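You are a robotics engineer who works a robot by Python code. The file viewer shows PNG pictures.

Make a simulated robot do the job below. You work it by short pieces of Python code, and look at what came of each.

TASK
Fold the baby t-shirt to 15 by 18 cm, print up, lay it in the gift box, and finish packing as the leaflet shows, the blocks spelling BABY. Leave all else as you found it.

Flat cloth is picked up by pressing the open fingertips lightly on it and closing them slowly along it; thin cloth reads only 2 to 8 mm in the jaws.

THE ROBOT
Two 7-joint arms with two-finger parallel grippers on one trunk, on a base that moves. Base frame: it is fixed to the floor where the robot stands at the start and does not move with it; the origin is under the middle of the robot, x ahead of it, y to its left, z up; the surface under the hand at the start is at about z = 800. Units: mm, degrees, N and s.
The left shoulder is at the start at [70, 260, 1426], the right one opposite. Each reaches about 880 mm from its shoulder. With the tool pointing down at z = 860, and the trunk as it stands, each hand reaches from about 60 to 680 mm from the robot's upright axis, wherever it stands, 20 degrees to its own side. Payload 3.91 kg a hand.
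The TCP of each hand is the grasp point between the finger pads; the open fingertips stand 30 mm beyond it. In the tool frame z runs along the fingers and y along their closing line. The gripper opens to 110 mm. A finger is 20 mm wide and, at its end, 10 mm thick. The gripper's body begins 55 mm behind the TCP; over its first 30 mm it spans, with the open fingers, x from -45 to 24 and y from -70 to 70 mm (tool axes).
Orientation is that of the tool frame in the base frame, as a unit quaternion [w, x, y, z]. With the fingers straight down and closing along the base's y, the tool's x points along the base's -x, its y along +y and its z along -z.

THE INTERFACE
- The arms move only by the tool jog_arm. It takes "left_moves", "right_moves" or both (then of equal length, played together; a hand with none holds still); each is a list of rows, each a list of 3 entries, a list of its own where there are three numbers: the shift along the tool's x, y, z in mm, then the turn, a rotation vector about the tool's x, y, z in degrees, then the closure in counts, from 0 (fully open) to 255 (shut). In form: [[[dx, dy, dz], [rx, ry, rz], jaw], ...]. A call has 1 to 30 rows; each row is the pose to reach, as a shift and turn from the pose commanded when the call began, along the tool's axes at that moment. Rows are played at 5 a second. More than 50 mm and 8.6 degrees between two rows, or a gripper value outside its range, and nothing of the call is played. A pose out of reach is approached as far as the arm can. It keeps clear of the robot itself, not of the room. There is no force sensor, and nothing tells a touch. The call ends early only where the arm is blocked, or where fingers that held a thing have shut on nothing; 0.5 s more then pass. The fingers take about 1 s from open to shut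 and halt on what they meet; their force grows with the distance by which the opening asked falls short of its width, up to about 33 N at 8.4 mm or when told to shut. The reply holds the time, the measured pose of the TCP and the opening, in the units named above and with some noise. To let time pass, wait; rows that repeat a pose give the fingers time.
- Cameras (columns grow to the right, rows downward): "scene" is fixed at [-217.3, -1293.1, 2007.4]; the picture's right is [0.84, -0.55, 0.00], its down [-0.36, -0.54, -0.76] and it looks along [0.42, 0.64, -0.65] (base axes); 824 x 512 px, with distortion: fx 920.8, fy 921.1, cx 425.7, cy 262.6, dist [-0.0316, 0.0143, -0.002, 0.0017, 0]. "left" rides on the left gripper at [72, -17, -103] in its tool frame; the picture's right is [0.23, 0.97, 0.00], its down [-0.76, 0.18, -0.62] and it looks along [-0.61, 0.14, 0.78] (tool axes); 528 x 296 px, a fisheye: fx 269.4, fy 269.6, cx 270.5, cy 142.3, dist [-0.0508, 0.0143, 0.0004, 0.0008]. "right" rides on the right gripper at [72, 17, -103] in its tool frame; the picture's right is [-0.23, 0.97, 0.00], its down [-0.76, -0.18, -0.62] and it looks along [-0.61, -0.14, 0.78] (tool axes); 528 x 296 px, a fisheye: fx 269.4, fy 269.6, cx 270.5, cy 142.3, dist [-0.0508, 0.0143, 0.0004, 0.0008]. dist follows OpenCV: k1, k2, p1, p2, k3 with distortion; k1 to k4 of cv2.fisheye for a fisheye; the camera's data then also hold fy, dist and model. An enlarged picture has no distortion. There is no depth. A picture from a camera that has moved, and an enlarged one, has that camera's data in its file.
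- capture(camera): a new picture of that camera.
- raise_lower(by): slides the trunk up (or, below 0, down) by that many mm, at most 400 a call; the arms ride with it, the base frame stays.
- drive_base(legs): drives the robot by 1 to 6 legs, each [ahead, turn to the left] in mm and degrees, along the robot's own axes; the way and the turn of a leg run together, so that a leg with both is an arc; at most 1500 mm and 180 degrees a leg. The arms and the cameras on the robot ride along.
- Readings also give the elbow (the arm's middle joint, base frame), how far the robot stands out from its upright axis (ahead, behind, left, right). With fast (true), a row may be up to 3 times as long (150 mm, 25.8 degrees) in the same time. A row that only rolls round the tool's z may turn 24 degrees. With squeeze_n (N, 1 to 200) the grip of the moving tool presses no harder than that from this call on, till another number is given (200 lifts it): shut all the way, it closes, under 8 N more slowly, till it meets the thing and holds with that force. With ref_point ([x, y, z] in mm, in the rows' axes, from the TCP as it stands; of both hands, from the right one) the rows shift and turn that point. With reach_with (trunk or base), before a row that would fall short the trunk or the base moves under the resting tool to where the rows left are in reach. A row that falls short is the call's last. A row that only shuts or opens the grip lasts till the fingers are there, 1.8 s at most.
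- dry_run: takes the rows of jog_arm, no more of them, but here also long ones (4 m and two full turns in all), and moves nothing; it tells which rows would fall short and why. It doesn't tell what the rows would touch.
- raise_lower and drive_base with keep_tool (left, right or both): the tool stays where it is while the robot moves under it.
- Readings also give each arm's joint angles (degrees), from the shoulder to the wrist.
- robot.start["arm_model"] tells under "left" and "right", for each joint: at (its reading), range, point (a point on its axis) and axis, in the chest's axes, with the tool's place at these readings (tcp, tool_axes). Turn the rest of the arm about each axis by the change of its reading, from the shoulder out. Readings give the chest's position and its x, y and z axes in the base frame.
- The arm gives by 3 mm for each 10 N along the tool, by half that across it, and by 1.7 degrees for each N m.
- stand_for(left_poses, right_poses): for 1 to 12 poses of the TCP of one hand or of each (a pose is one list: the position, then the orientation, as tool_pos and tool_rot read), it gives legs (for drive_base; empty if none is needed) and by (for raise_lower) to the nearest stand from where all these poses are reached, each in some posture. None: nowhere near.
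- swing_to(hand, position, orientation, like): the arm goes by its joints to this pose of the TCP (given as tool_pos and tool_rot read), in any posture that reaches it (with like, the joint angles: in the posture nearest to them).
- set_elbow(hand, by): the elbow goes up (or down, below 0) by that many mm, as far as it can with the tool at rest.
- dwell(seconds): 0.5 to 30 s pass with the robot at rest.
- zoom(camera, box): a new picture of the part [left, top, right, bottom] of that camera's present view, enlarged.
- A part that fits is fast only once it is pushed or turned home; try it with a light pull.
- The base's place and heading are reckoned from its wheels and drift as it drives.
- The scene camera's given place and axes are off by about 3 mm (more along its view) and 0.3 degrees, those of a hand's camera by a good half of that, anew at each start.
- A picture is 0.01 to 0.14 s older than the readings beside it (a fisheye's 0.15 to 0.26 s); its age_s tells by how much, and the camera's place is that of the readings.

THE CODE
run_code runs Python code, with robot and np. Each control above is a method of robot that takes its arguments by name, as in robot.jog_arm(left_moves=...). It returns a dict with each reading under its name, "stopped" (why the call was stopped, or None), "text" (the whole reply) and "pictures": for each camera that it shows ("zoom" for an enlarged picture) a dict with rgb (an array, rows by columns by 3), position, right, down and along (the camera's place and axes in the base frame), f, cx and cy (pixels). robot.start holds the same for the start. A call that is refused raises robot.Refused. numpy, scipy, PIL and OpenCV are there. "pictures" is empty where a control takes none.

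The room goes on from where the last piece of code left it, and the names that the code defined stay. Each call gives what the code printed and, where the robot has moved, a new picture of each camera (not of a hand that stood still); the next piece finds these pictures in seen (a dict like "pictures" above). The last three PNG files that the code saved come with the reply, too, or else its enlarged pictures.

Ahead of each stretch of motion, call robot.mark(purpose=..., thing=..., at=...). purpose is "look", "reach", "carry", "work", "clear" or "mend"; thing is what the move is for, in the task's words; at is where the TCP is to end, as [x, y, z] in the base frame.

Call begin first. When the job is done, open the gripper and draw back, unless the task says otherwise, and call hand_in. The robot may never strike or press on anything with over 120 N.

Request:
begin()

```text
The code runs in /workdir/runs/start0.
time_s: 0.0
left_tool_pos: [580.3, 278.4, 933.2]
left_tool_rot: [0.0, 0.0, 1.0, 0.001]
left_finger_gap: 109.9
left_joint angles: [27.1, 0.9, 2.6, 72.3, -3.0, -99.3, 0.2]
left_elbow: [270.0, 267.0, 1104.0]
right_tool_pos: [562.2, -301.8, 1014.6]
right_tool_rot: [0.0, 0.0, 1.0, 0.0]
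right_finger_gap: 109.9
right_joint angles: [82.3, 33.2, -107.5, 79.7, -67.5, -2.6, 137.0]
right_elbow: [399.0, -443.0, 1372.0]
trunk travel left (down, up): [-936.0, 4.0]
robot x, y, heading: [-0.0, -1.9, -0.1]
stands out: [620.0, 280.0, 350.0, 520.0]
chest position: [0.3, -0.1, 1426.3]
chest axes: [[1.0, 0.0, -0.0002], [0.0, 1.0, 0.0001], [0.0002, -0.0001, 1.0]]
at 0 s; pictures: scene, right, left
```

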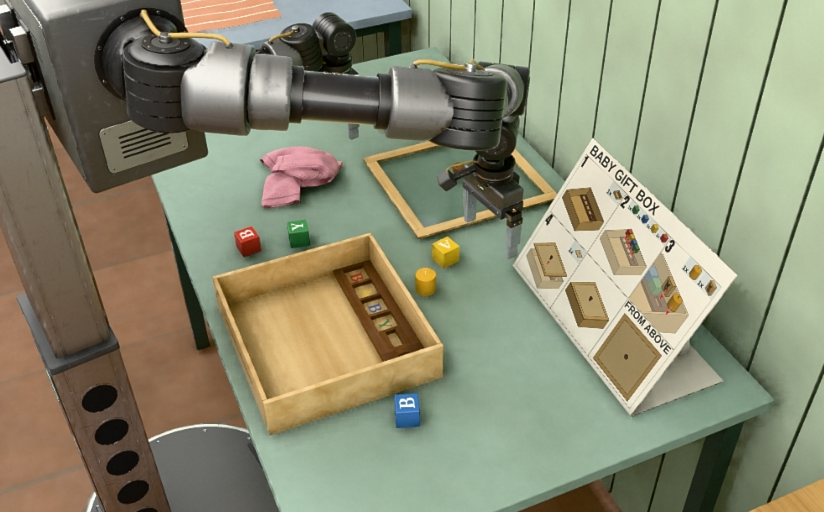

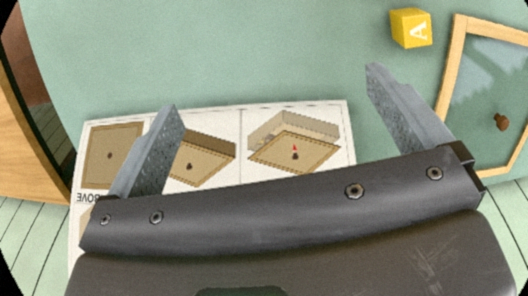

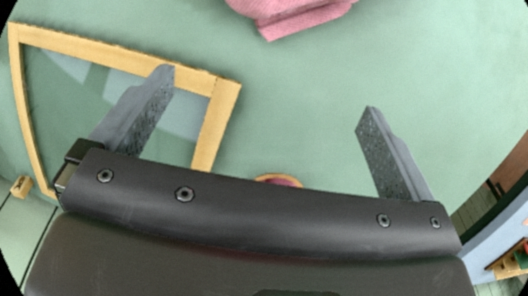

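```python
print(robot.start.keys())
print(robot.start['text'])
for k,v in robot.start['pictures'].items():
    print(k,{a:b for a,b in v.items() if a!='rgb'})
print(robot.start['arm_model'])
from PIL import Image
def zs(cam,box,name):
    r=robot.zoom(camera=cam,box=box)
    p=r['pictures']['zoom']
    Image.fromarray(p['rgb']).save(name)
    return p
p=zs('scene',[500,130,750,420],'leaf.png'); print(p['rgb'].shape,{a:b for a,b in p.items() if a!='rgb'})
zs('scene',[560,160,690,280],'leaf1.png')
zs('scene',[600,230,730,350],'leaf2.png')
```

```text
dict_keys(['stopped', 'text', 'time_s', 'left_tool_pos', 'left_tool_rot', 'left_finger_gap', 'left_joint angles', 'left_elbow', 'right_tool_pos', 'right_tool_rot', 'right_finger_gap', 'right_joint angles', 'right_elbow', 'trunk travel left (down, up)', 'robot x, y, heading', 'stands out', 'chest position', 'chest axes', 'pictures', 'arm_model'])
time_s: 0.0
left_tool_pos: [580.3, 278.4, 933.2]
left_tool_rot: [0.0, 0.0, 1.0, 0.001]
left_finger_gap: 109.9
left_joint angles: [27.1, 0.9, 2.6, 72.3, -3.0, -99.3, 0.2]
left_elbow: [270.0, 267.0, 1104.0]
right_tool_pos: [562.2, -301.8, 1014.6]
right_tool_rot: [0.0, 0.0, 1.0, 0.0]
right_finger_gap: 109.9
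right_joint angles: [82.3, 33.2, -107.5, 79.7, -67.5, -2.6, 137.0]
right_elbow: [399.0, -443.0, 1372.0]
trunk travel left (down, up): [-936.0, 4.0]
robot x, y, heading: [-0.0, -1.9, -0.1]
stands out: [620.0, 280.0, 350.0, 520.0]
chest position: [0.3, -0.1, 1426.3]
chest axes: [[1.0, 0.0, -0.0002], [0.0, 1.0, 0.0001], [0.0002, -0.0001, 1.0]]
scene {'position': array([ -217.3, -1293.1,  2007.4]), 'right': array([ 0.8364, -0.5481,  0.    ]), 'down': array([-0.3561, -0.5434, -0.7602]), 'along': array([ 0.4167,  0.6358, -0.6497]), 'f': 920.8, 'cx': 425.7, 'cy': 262.6, 'fy': 921.1, 'dist': array([-0.0316,  0.0143, -0.002 ,  0.0017,  0.    ]), 'model': 'radial', 'age_s': 0.018}
right {'position': array([ 490.3, -283.7, 1118.5]), 'right': array([ 2.282e-01,  9.736e-01, -7.000e-04]), 'down': array([ 0.7609, -0.1779,  0.624 ]), 'along': array([ 0.6074, -0.1429, -0.7814]), 'f': 269.4, 'cx': 270.5, 'cy': 142.3, 'fy': 269.6, 'dist': array([-0.0508,  0.0143,  0.0004,  0.0008]), 'model': 'fisheye', 'age_s': 0.208}
left {'position': array([ 507. ,  261.9, 1035.8]), 'right': array([-2.267e-01,  9.739e-01, -3.000e-04]), 'down': array([0.7607, 0.1774, 0.6243]), 'along': array([ 0.6081,  0.1413, -0.7811]), 'f': 269.4, 'cx': 270.5, 'cy': 142.3, 'fy': 269.6, 'dist': array([-0.0508,  0.0143,  0.0004,  0.0008]), 'model': 'fisheye', 'age_s': 0.224}
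{'left': {'at': [27.07, 0.87, 2.64, 72.27, -2.99, -99.33, 0.22], 'range': [[-66.0, 170.0], [-23.0, 147.0], [-147.0, 147.0], [2.0, 144.0], [-84.0, 84.0], [-115.0, 115.0], [-172.0, 172.0]], 'point': [[69.7, 187.9, 0.1], [69.7, 260.2, 0.1], [121.4, 262.0, -101.0], [269.6, 267.4, -322.7], [503.3, 278.6, -315.5], [579.8, 278.3, -302.9], [579.8, 278.4, -357.9]], 'axis': [[0.0, -1.0, 0.0001], [0.8903, 0.0, 0.4553], [-0.4552, -0.0151, 0.8902], [0.0479, -0.9988, 0.0075], [-0.1629, -0.0004, 0.9866], [-0.0037, -1.0, -0.001], [-0.0008, -0.001, 1.0]], 'slides': [False, False, False, False, False, False, False], 'tcp': [580.0, 278.5, -492.9], 'tool_axes': [[-1.0, -0.0001, -0.0008], [-0.0001, 1.0, 0.001], [0.0008, 0.001, -1.0]]}, 'right': {'at': [82.29, 33.19, -107.54, 79.71, -67.46, -2.56, 137.03], 'range': [[-66.0, 170.0], [-23.0, 147.0], [-147.0, 147.0], [2.0, 144.0], [-84.0, 84.0], [-115.0, 115.0], [-172.0, 172.0]], 'point': [[69.7, -187.7, 0.1], [69.7, -260.1, 0.1], [163.9, -322.2, -12.6], [398.3, -442.5, -53.7], [564.3, -304.1, -143.9], [561.8, -301.7, -221.4], [561.8, -301.7, -276.4]], 'axis': [[0.0, -1.0, 0.0001], [-0.134, -0.0001, -0.991], [0.8293, -0.5474, -0.1121], [0.2912, 0.2522, 0.9228], [0.7308, -0.6812, -0.0444], [0.6819, 0.7315, 0.0002], [0.0003, 0.0, -1.0]], 'slides': [False, False, False, False, False, False, False], 'tcp': [561.8, -301.7, -411.4], 'tool_axes': [[-1.0, 0.0003, -0.0003], [0.0003, 1.0, 0.0], [0.0003, 0.0, -1.0]]}}
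(511, 824, 3) {'position': array([ -217.3, -1293.1,  2007.4]), 'right': array([ 0.8364, -0.5481,  0.    ]), 'down': array([-0.3561, -0.5434, -0.7602]), 'along': array([ 0.4167,  0.6358, -0.6497]), 'f': 1617.7, 'cx': 62.0, 'cy': 232.9, 'age_s': 0.018}
at 0 s; pictures: leaf.png, leaf1.png, leaf2.png
```

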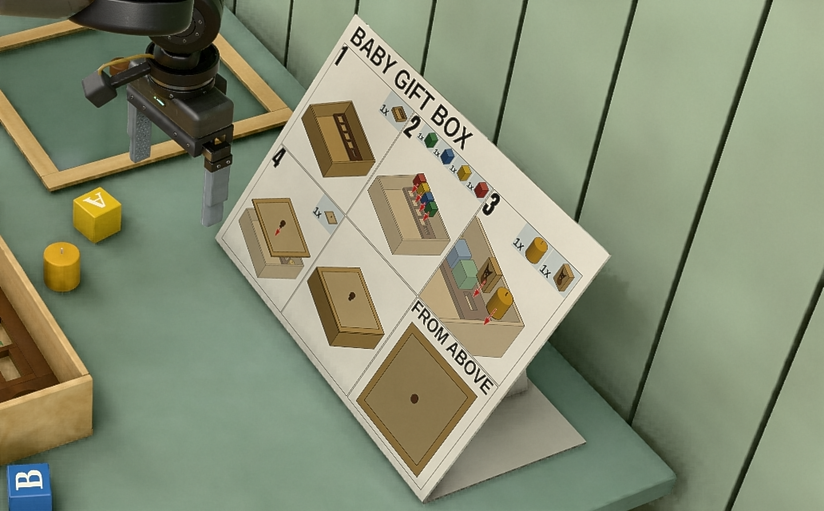

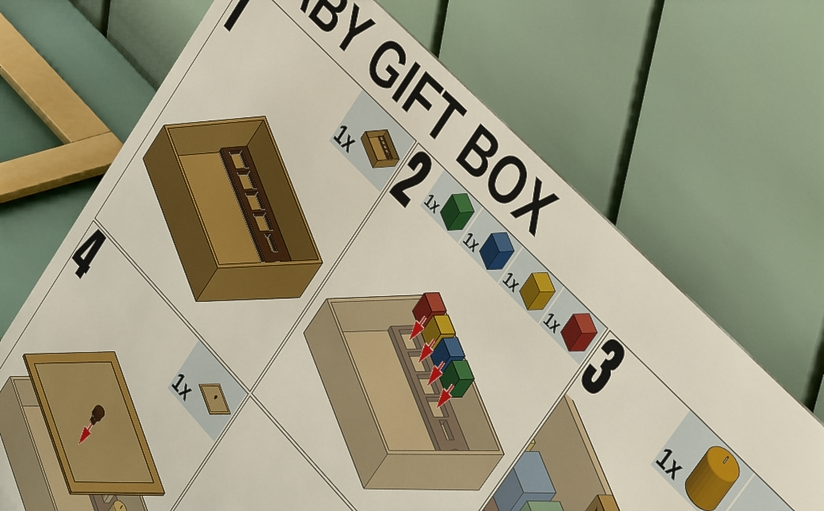

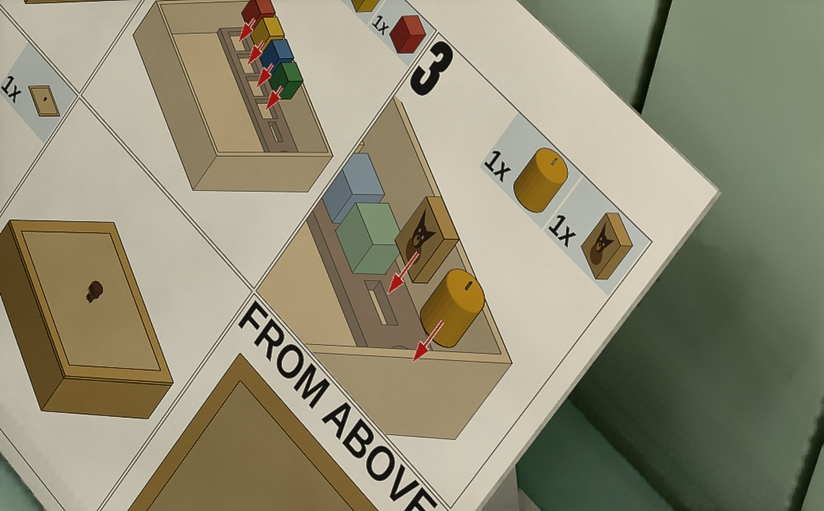

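```python
zs('scene',[200,210,470,440],'a.png')
zs('scene',[230,120,380,260],'b.png')
zs('scene',[320,240,450,370],'c.png')
```

```text
at 0 s; pictures: a.png, b.png, c.png
```

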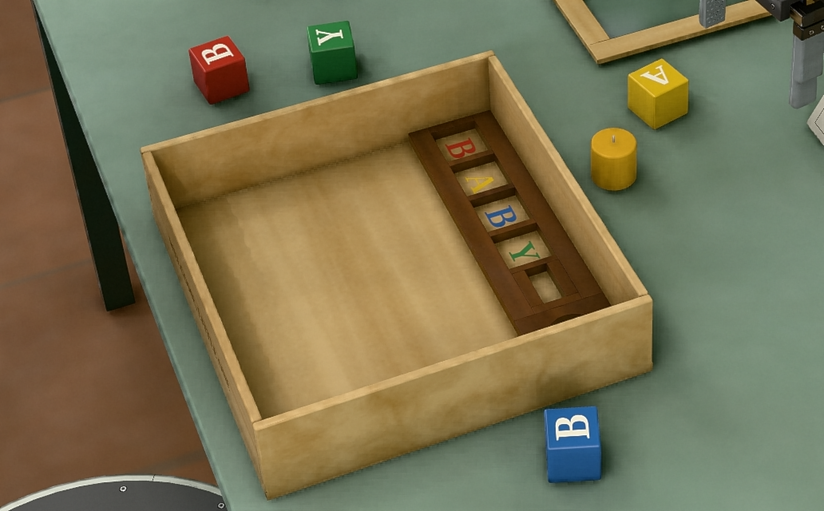

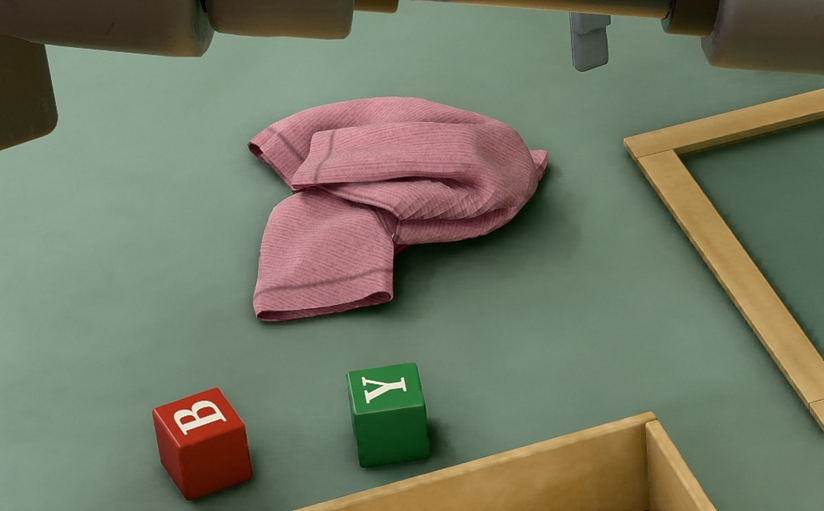

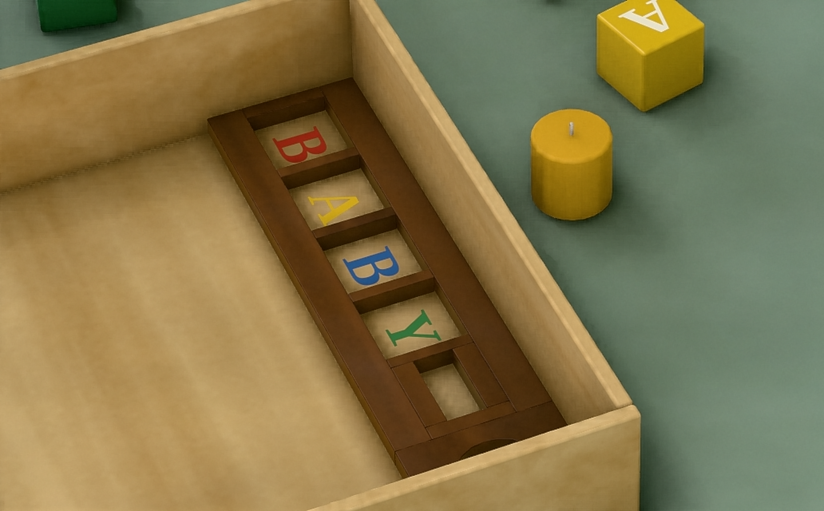

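```python
zs('scene',[330,20,570,240],'a.png')
zs('left',[0,100,130,260],'b.png')
zs('left',[200,120,360,220],'c.png')
```

```text
at 0 s; pictures: a.png, b.png, c.png
```

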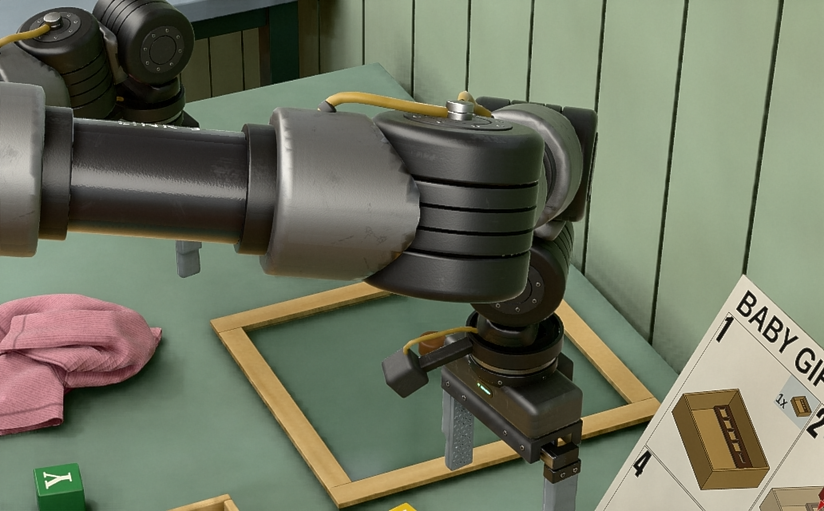

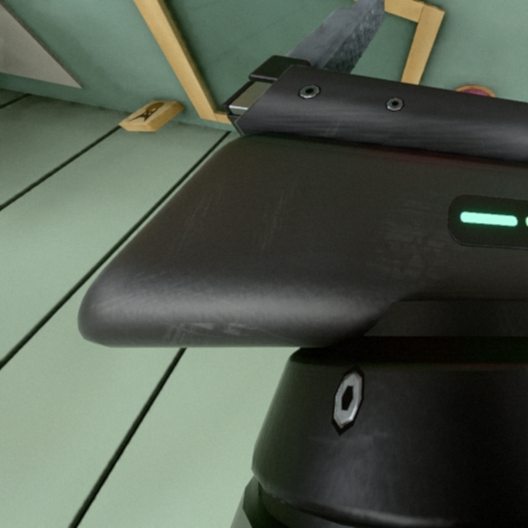

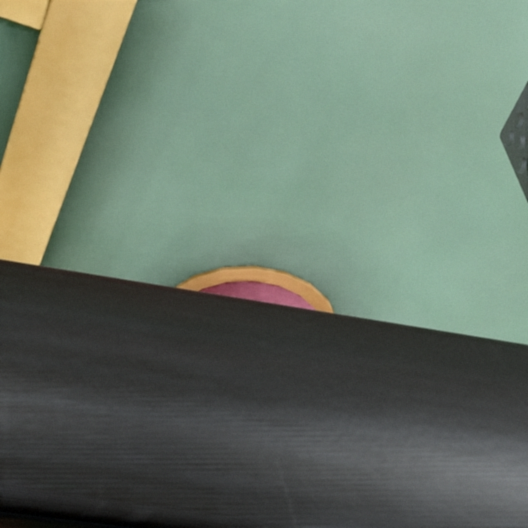

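```python
import cv2
from scipy.spatial.transform import Rotation as Rot
def ray(p,u,v):
    m=p.get('model')
    K=np.array([[p['f'],0,p['cx']],[0,p.get('fy',p['f']),p['cy']],[0,0,1.]])
    pt=np.array([[[u,v]]],float)
    if m=='fisheye':
        x,y=cv2.fisheye.undistortPoints(pt,K,np.array(p['dist']))[0,0]
    elif m=='radial':
        x,y=cv2.undistortPoints(pt,K,np.array(p['dist']))[0,0]
    else:
        x,y=(u-p['cx'])/p['f'],(v-p['cy'])/p['f']
    d=x*np.array(p['right'])+y*np.array(p['down'])+np.array(p['along'])
    return np.array(p['position'],float),d/np.linalg.norm(d)
def onz(p,u,v,z=800):
    o,d=ray(p,u,v); return o+d*(z-o[2])/d[2]
def proj(p,X):
    X=np.atleast_2d(np.array(X,float))-p['position']
    c=np.stack([X@p['right'],X@p['down'],X@p['along']],1)
    K=np.array([[p['f'],0,p['cx']],[0,p.get('fy',p['f']),p['cy']],[0,0,1.]])
    m=p.get('model')
    if m=='fisheye':
        return cv2.fisheye.projectPoints(c[None],np.zeros(3),np.zeros(3),K,np.array(p['dist']))[0][0]
    D=np.array(p['dist']) if m=='radial' else np.zeros(5)
    return cv2.projectPoints(c,np.zeros(3),np.zeros(3),K,D)[0][:,0]
def tri(*obs):
    A=np.zeros((3,3));b=np.zeros(3);R=[]
    for p,u,v in obs:
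        o,d=ray(p,u,v);M=np.eye(3)-np.outer(d,d);A+=M;b+=M@o;R.append((o,M))
    X=np.linalg.solve(A,b)
    return X,[round(float(np.linalg.norm(M@(X-o))),1) for o,M in R]
def ortho(p,x0,x1,y0,y1,z=800,s=2.0,name=None,grid=50):
    # top view: up = +x, left=+y
    H=int((x1-x0)*s);W=int((y1-y0)*s)
    xs=x1-(np.arange(H)+.5)/s; ys=y1-(np.arange(W)+.5)/s
    X,Y=np.meshgrid(xs,ys,indexing='ij')
    P=np.stack([X.ravel(),Y.ravel(),np.full(X.size,float(z))],1)
    uv=proj(p,P).astype(np.float32).reshape(H,W,2)
    behind=((P-p['position'])@p['along']<=0).reshape(H,W)
    im=cv2.remap(np.ascontiguousarray(p['rgb']),uv[...,0],uv[...,1],cv2.INTER_CUBIC)
    im[behind]=0
    if grid:
        ov=im.copy()
        for x in range(int(np.ceil(x0/grid))*grid,int(x1)+1,grid):
            r=int((x1-x)*s);cv2.line(ov,(0,r),(W,r),(255,255,255),1)
        for y in range(int(np.ceil(y0/grid))*grid,int(y1)+1,grid):
            c=int((y1-y)*s);cv2.line(ov,(c,0),(c,H),(255,255,255),1)
        im=cv2.addWeighted(im,.75,ov,.25,0)
        for x in range(int(np.ceil(x0/grid))*grid,int(x1)+1,grid):
            r=int((x1-x)*s);cv2.putText(im,str(x),(2,r-2),0,.4,(255,255,0),1)
        for y in range(int(np.ceil(y0/grid))*grid,int(y1)+1,grid):
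            c=int((y1-y)*s);cv2.putText(im,str(y),(c+2,H-4),0,.4,(255,255,0),1)
    if name: Image.fromarray(im).save(name)
    return im
np.set_printoptions(precision=1,suppress=True)
S0=robot.start['pictures']
ortho(S0['scene'],100,1000,-800,700,s=0.9,name='a.png',grid=100)
ortho(S0['left'],200,1000,-200,800,s=1,name='b.png',grid=100)
ortho(S0['right'],200,1000,-800,300,s=1,name='c.png',grid=100)
```

```text
at 0 s; pictures: a.png, b.png, c.png
```

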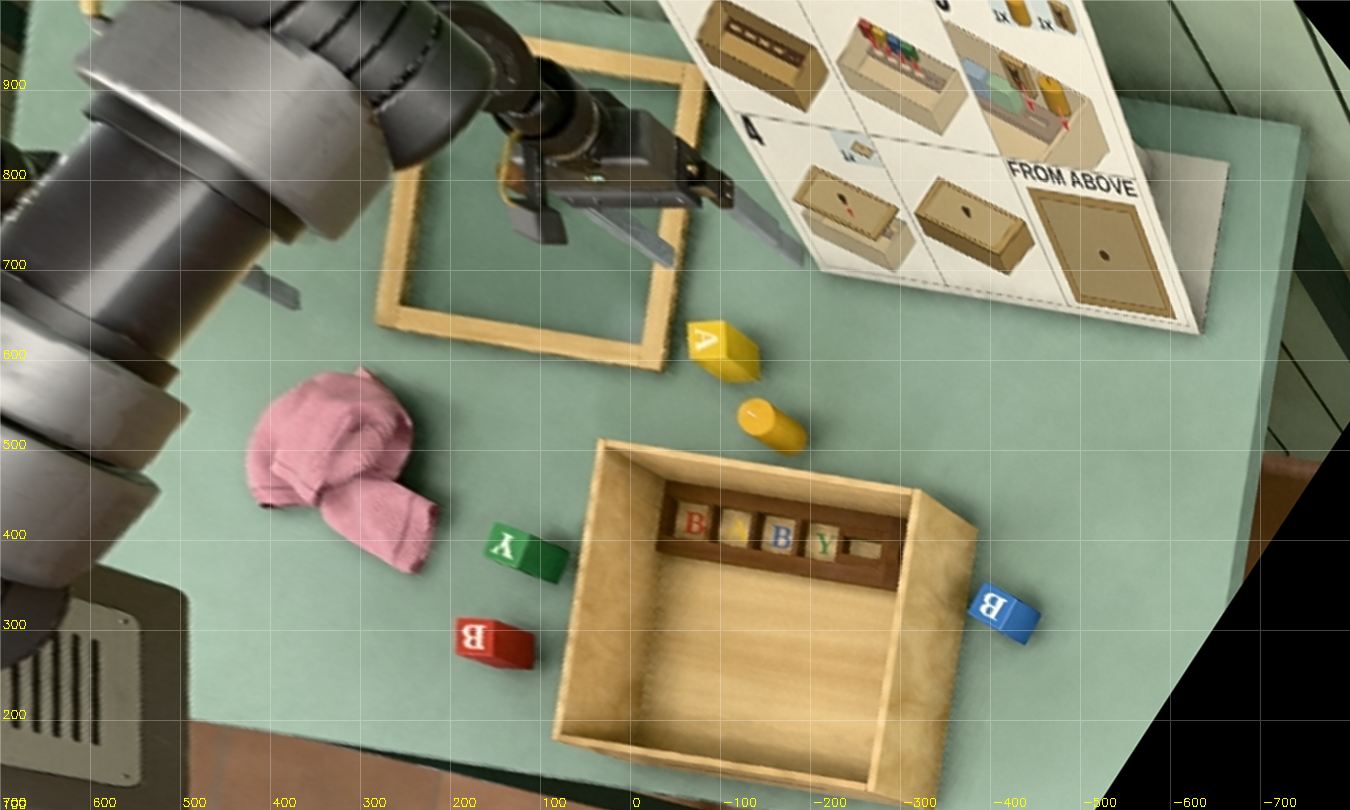

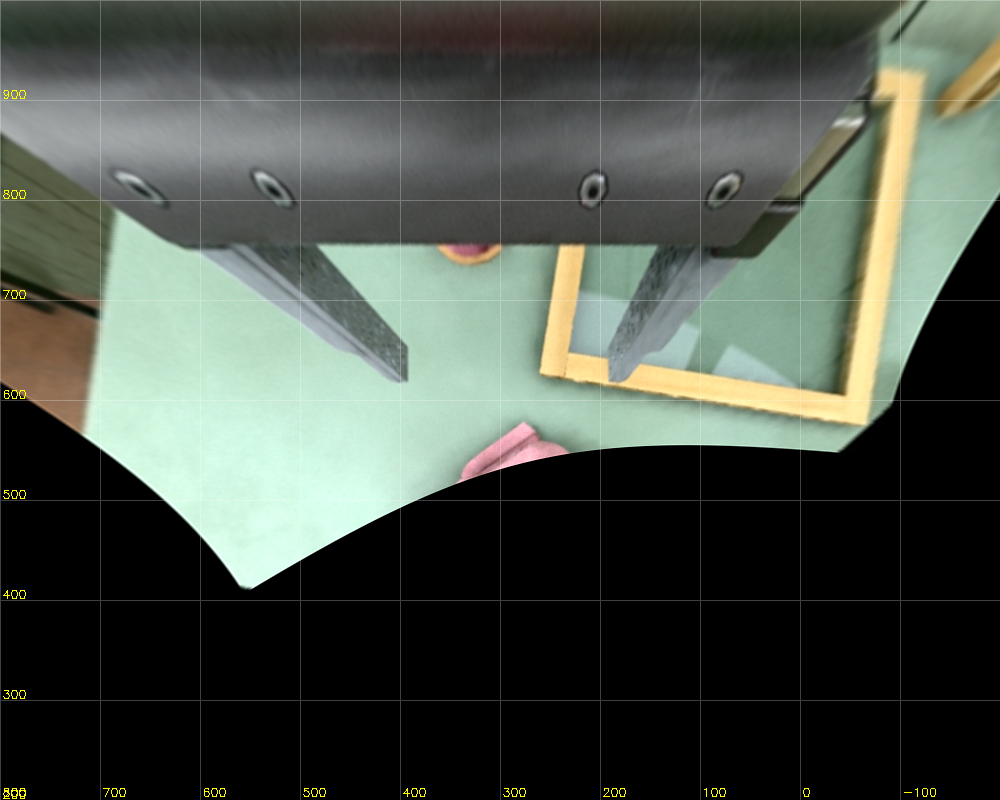

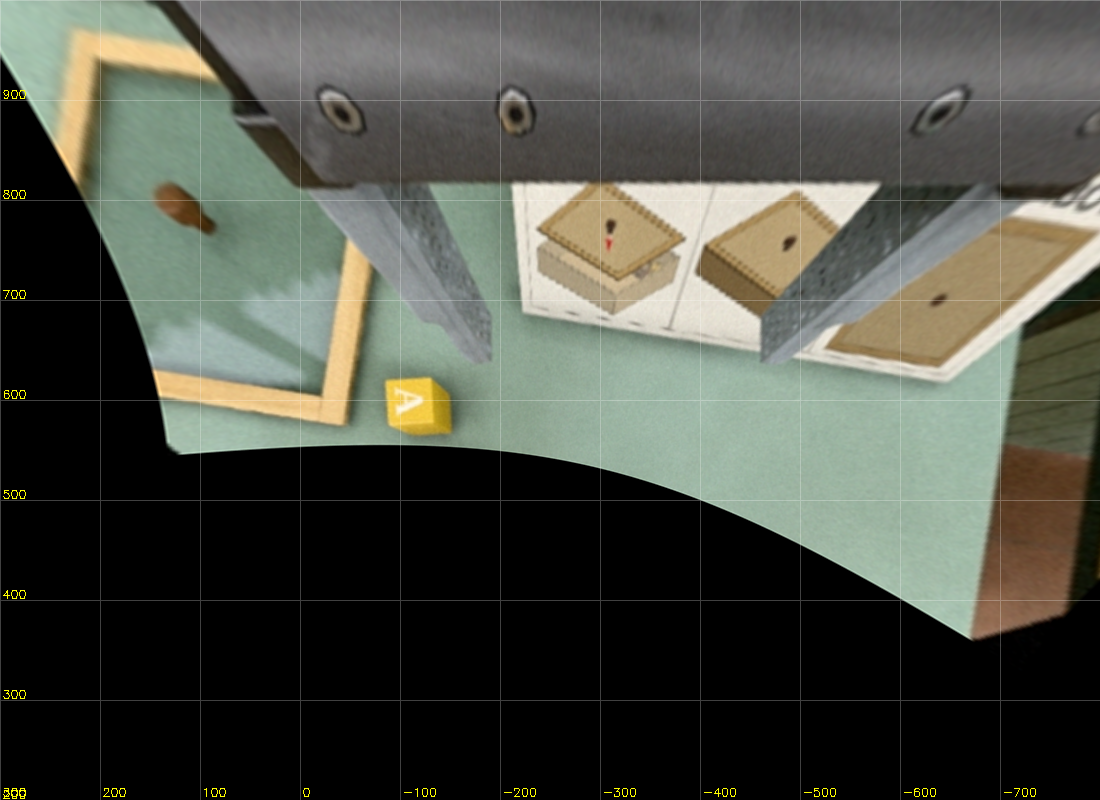

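```python
Z_sh=zs('scene',[250,138,355,215],'a.png'); print(Z_sh['f'])
zs('scene',[300,20,470,120],'b.png')
zs('left',[200,0,380,70],'c.png')
```

```text
6099.0
at 0 s; pictures: a.png, b.png, c.png
```

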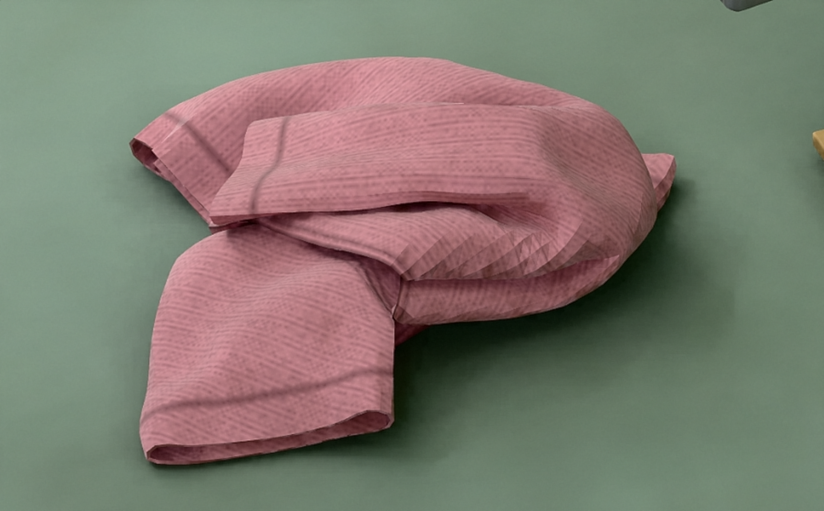

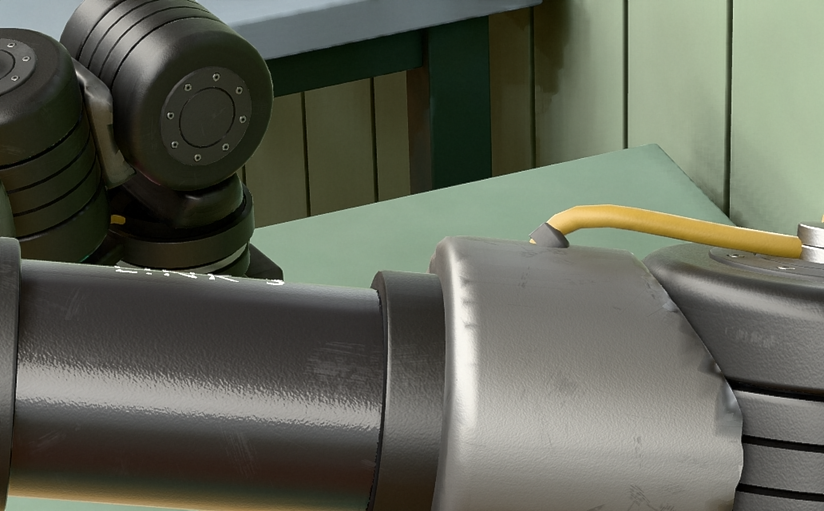

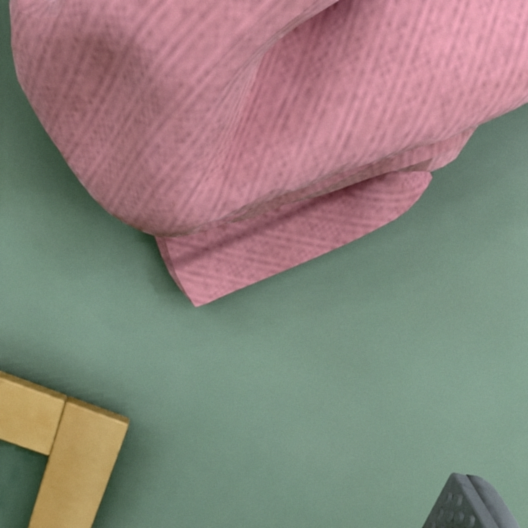

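```python
Zl=zs('left',[120,0,440,20],'a.png'); print({a:b for a,b in Zl.items() if a!='rgb'})
ortho(Zl,250,700,100,600,z=815,s=2,name='b.png')
ortho(Z_sh,300,650,150,500,z=815,s=2.5,name='c.png')
```

```text
{'position': array([ 507. ,  261.9, 1035.8]), 'right': array([-0.2,  1. , -0. ]), 'down': array([0.8, 0.2, 0.6]), 'along': array([ 0.6,  0.1, -0.8]), 'f': 330.7, 'cx': 241.9, 'cy': 465.3, 'age_s': 0.224}
at 0 s; pictures: a.png, b.png, c.png
```

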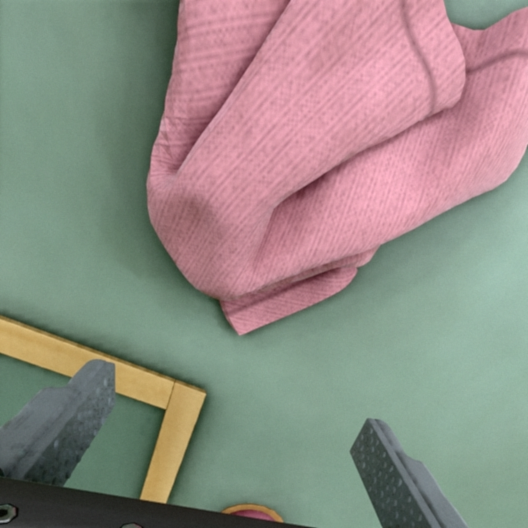

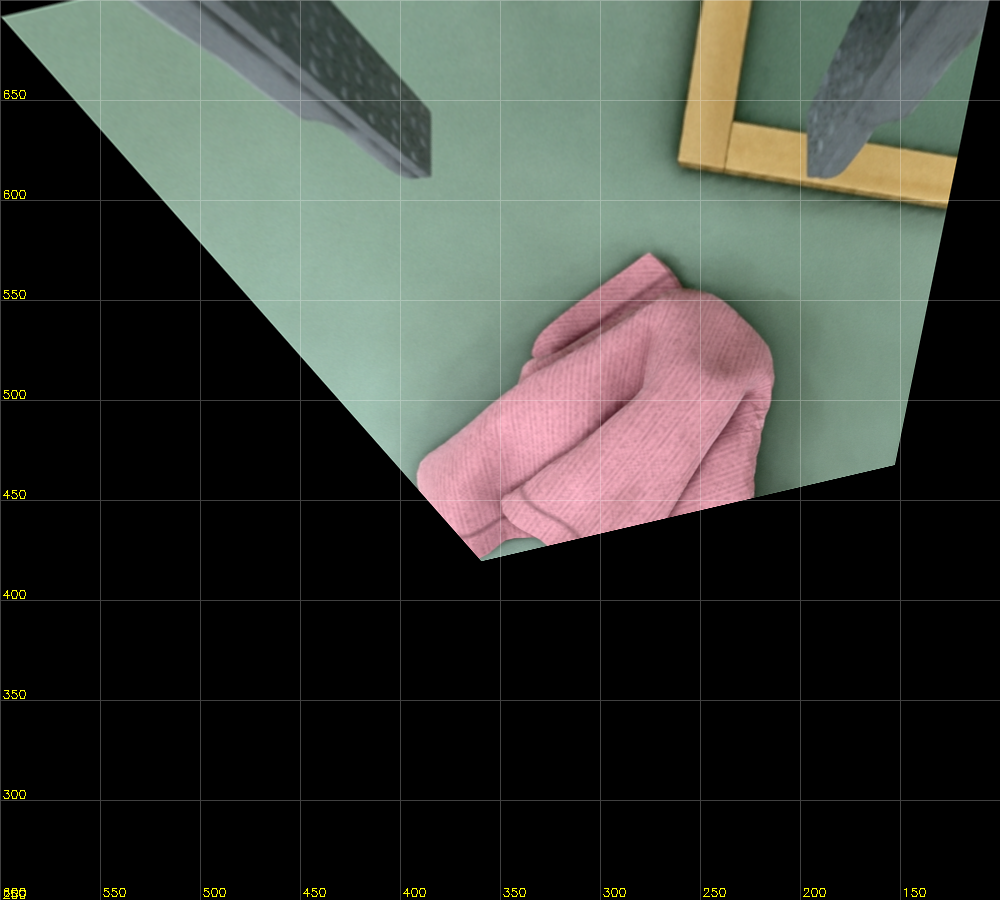

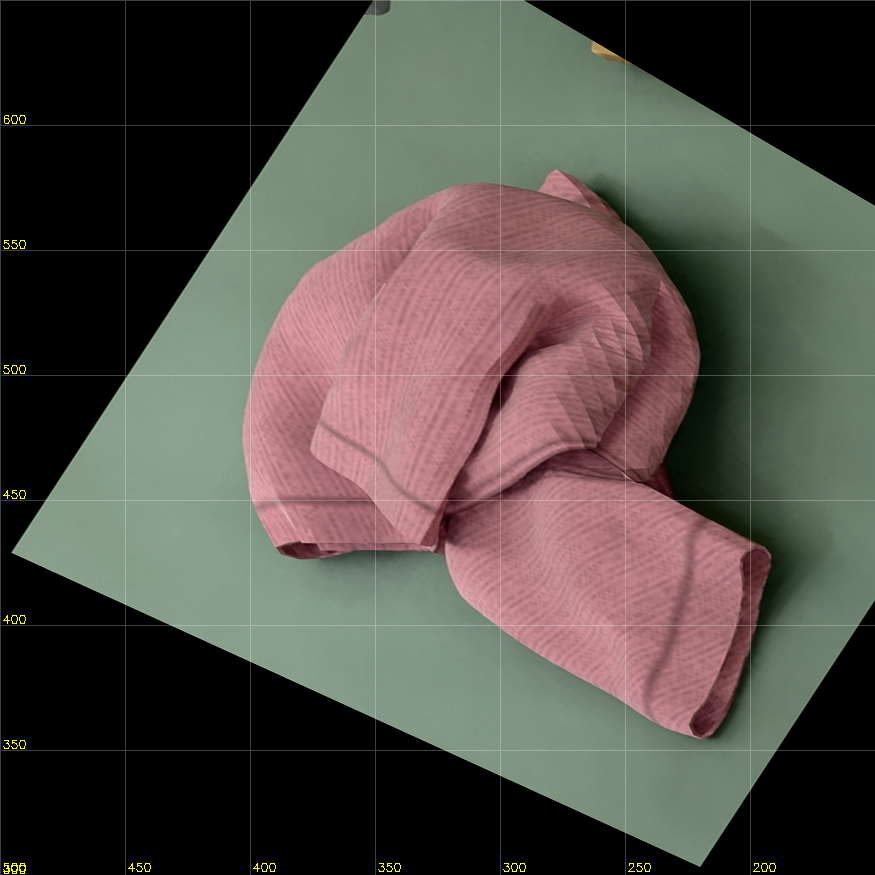

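```python
sc=S0['scene']
def ony(p,u,v,y):
    o,d=ray(p,u,v); return o+d*(y-o[1])/d[1]
for uv in [(52,365),(118,340),(17,296),(100,400),(207,157),(93,192),(150,440),(250,430)]:
    print(uv,[ony(sc,*uv,y) for y in (-200,-60,0,60)])
print('table',onz(sc,773,400),onz(sc,437,47),onz(sc,153,178),onz(sc,277,505),onz(sc,480,508))
Zr1=zs('right',[380,0,500,120],'a.png')
Zl1=zs('left',[0,0,110,110],'b.png')
Zs1=zs('scene',[390,190,490,300],'c.png')
```

```text
(52, 365) [array([-170. , -200. , 1001.7]), array([-163.9,  -60. ,  872.9]), array([-161.3,    0. ,  817.7]), array([-158.7,   60. ,  762.5])]
(118, 340) [array([ -68.4, -200. ,  998.9]), array([-49.3, -60. , 869.7]), array([-41.1,   0. , 814.4]), array([-33.,  60., 759.])]
(17, 296) [array([-180.2, -200. , 1146.9]), array([-175.4,  -60. , 1036.7]), array([-173.4,    0. ,  989.5]), array([-171.4,   60. ,  942.3])]
(100, 400) [array([-122.1, -200. ,  892.8]), array([-110.,  -60.,  750.]), array([-104.7,    0. ,  688.9]), array([-99.5,  60. , 627.7])]
(207, 157) [array([ 123.4, -200. , 1265.6]), array([ 167.1,  -60. , 1170.5]), array([ 185.8,    0. , 1129.8]), array([ 204.5,   60. , 1089.1])]
(93, 192) [array([ -42.6, -200. , 1270.1]), array([ -20.2,  -60. , 1175.6]), array([ -10.6,    0. , 1135.2]), array([  -1.1,   60. , 1094.7])]
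(150, 440) [array([ -67.1, -200. ,  754.7]), array([-47.8, -60. , 594.2]), array([-39.6,   0. , 525.5]), array([-31.3,  60. , 456.7])]
(250, 430) [array([ 108.8, -200. ,  664.2]), array([150.6, -60. , 492.1]), array([168.5,   0. , 418.4]), array([186.4,  60. , 344.7])]
table [ 857.3 -744.9  800. ] [1088.8  642.8  800. ] [200.7 474.5 800. ] [  47.6 -468.5  800. ] [ 307.6 -644.6  800. ]
at 0 s; pictures: a.png, b.png, c.png
```

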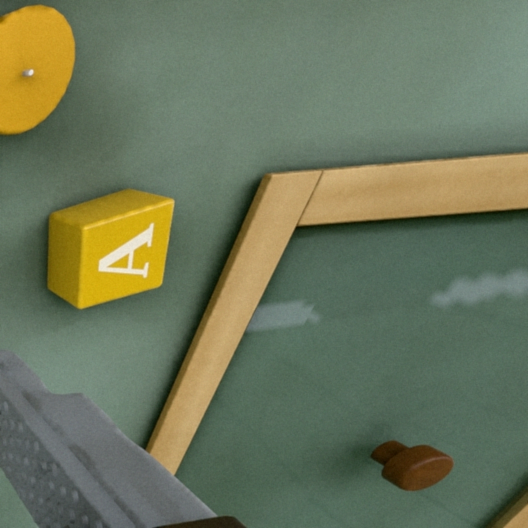

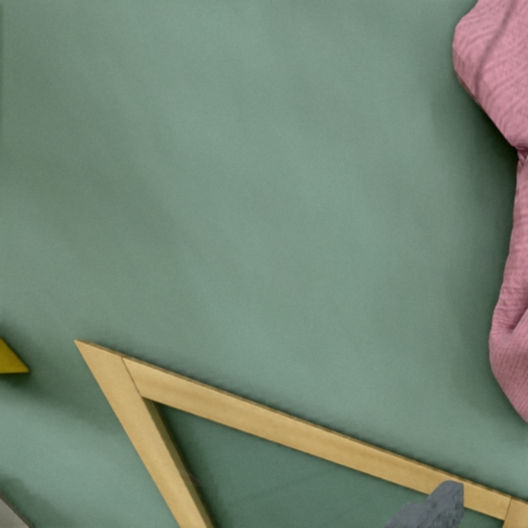

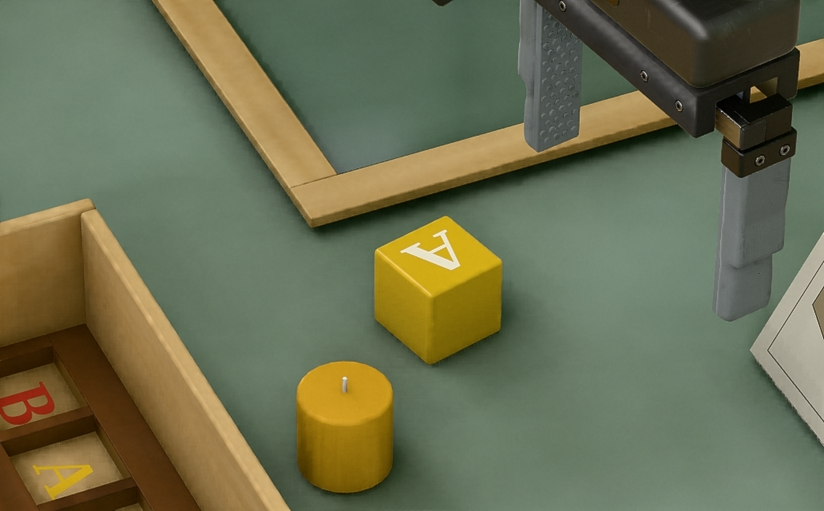

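```python
print('lid corner r+l',tri((Zr1,265,176),(Zl1,75,340)))
print('lid corner r+s',tri((Zr1,265,176),(Zs1,310,218)))
print('lid inner r+l',tri((Zr1,297,226),(Zl1,143,396)), tri((Zr1,297,226),(Zs1,336,175)))
print('seam r+l',tri((Zr1,323,171),(Zl1,121,357)),tri((Zr1,323,171),(Zs1,289,186)))
print('wick',tri((Zr1,30,72),(Zs1,345,378)))
print('A corners',tri((Zr1,173,200),(Zs1,376,250)),tri((Zr1,162,286),(Zs1,446,215)),tri((Zr1,80,308),(Zs1,501,260)),tri((Zr1,80,226),(Zs1,432,294)))
print('A bottom',tri((Zr1,49,212),(Zs1,432,363)),tri((Zr1,48,288),(Zs1,500,329)),tri((Zr1,133,190),(Zs1,376,320)))
rp=np.array(robot.start['right_tool_pos'])
print(proj(Zs1,[rp+[-10,55,-30],rp+[10,55,-30],rp+[-10,-65,-30],rp+[10,-65,-30]]))
print('sleeve2 corner',tri((Zl,240,334),(Z_sh,673,155)))
print('hem fold',tri((Zl,440,0),(Z_sh,252,122)))
```

```text
lid corner r+l (array([572.8, -52.2, 809.3]), [0.2, 0.2])
lid corner r+s (array([566. , -70.5, 834.4]), [0.5, 0.5])
lid inner r+l (array([599.7, -30. , 811. ]), [0.6, 0.6]) (array([592.8, -48.5, 832.9]), [0.6, 0.6])
seam r+l (array([576.1, -27. , 811.6]), [0.4, 0.4]) (array([570. , -46.4, 834.8]), [0.0, 0.0])
wick (array([ 504.4, -188.3,  858.3]), [1.9, 1.9])
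A corners (array([ 562. , -124.5,  856.3]), [1.8, 1.8]) (array([ 599.4, -121.2,  856.2]), [2.3, 2.3]) (array([ 603.6, -155.6,  852.3]), [2.9, 2.9]) (array([ 563.7, -163.1,  857.9]), [2.4, 2.4])
A bottom (array([ 565.4, -160.3,  817. ]), [3.1, 3.1]) (array([ 604.4, -155.3,  813.4]), [2.9, 2.9]) (array([ 565.6, -118. ,  811.3]), [2.6, 2.6])
[[527.4 168.4]
 [569.7 150.9]
 [715.1 337.5]
 [758.4 318.3]]
sleeve2 corner (array([576.5, 274.7, 816.9]), [4.1, 4.1])
hem fold (array([443.7, 312.2, 860.2]), [0.0, 0.0])
at 0 s; pictures: none, as the robot has not moved
```

```python
ZS={}
for n,b in dict(box=[200,210,470,440],tray=[320,240,450,370],rg=[220,205,330,270],blue=[360,370,460,440],boxL=[200,255,330,440],boxR=[340,220,460,390]).items():
    ZS[n]=robot.zoom(camera='scene',box=b)['pictures']['zoom']
tiles=[robot.zoom(camera='scene',box=[u,v,u+137,v+85])['pictures']['zoom'] for u in (505,615) for v in (130,200,270,340)]
# homography of leaflet in undistorted normalised coords
cs=[(593,138),(737,275),(631,415),(514,266)]
def nrm(p,u,v):
    o,d=ray(p,u,v); return np.array([d@p['right'],d@p['down']])/(d@p['along'])
W,H=1500,1060
Hm=cv2.getPerspectiveTransform(np.float32([[0,0],[W,0],[W,H],[0,H]]),np.float32([nrm(sc,*c) for c in cs]))
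U,V=np.meshgrid(np.arange(W),np.arange(H)); q=np.stack([U,V,np.ones_like(U)],-1)@Hm.T; q=q[...,:2]/q[...,2:]
out=np.zeros((H,W,3),np.uint8)
for t in tiles:
    u=(q[...,0]*t['f']+t['cx']).astype(np.float32); v=(q[...,1]*t['f']+t['cy']).astype(np.float32)
    m=(u>1)&(u<822)&(v>1)&(v<509)
    out[m]=cv2.remap(t['rgb'],u,v,cv2.INTER_CUBIC)[m]
Image.fromarray(out).save('a.png')
Zp=zs('left',[5,165,45,205],'b.png')
zs('scene',[200,255,300,440],'c.png');
```

```text
at 0 s; pictures: a.png, b.png, c.png
```

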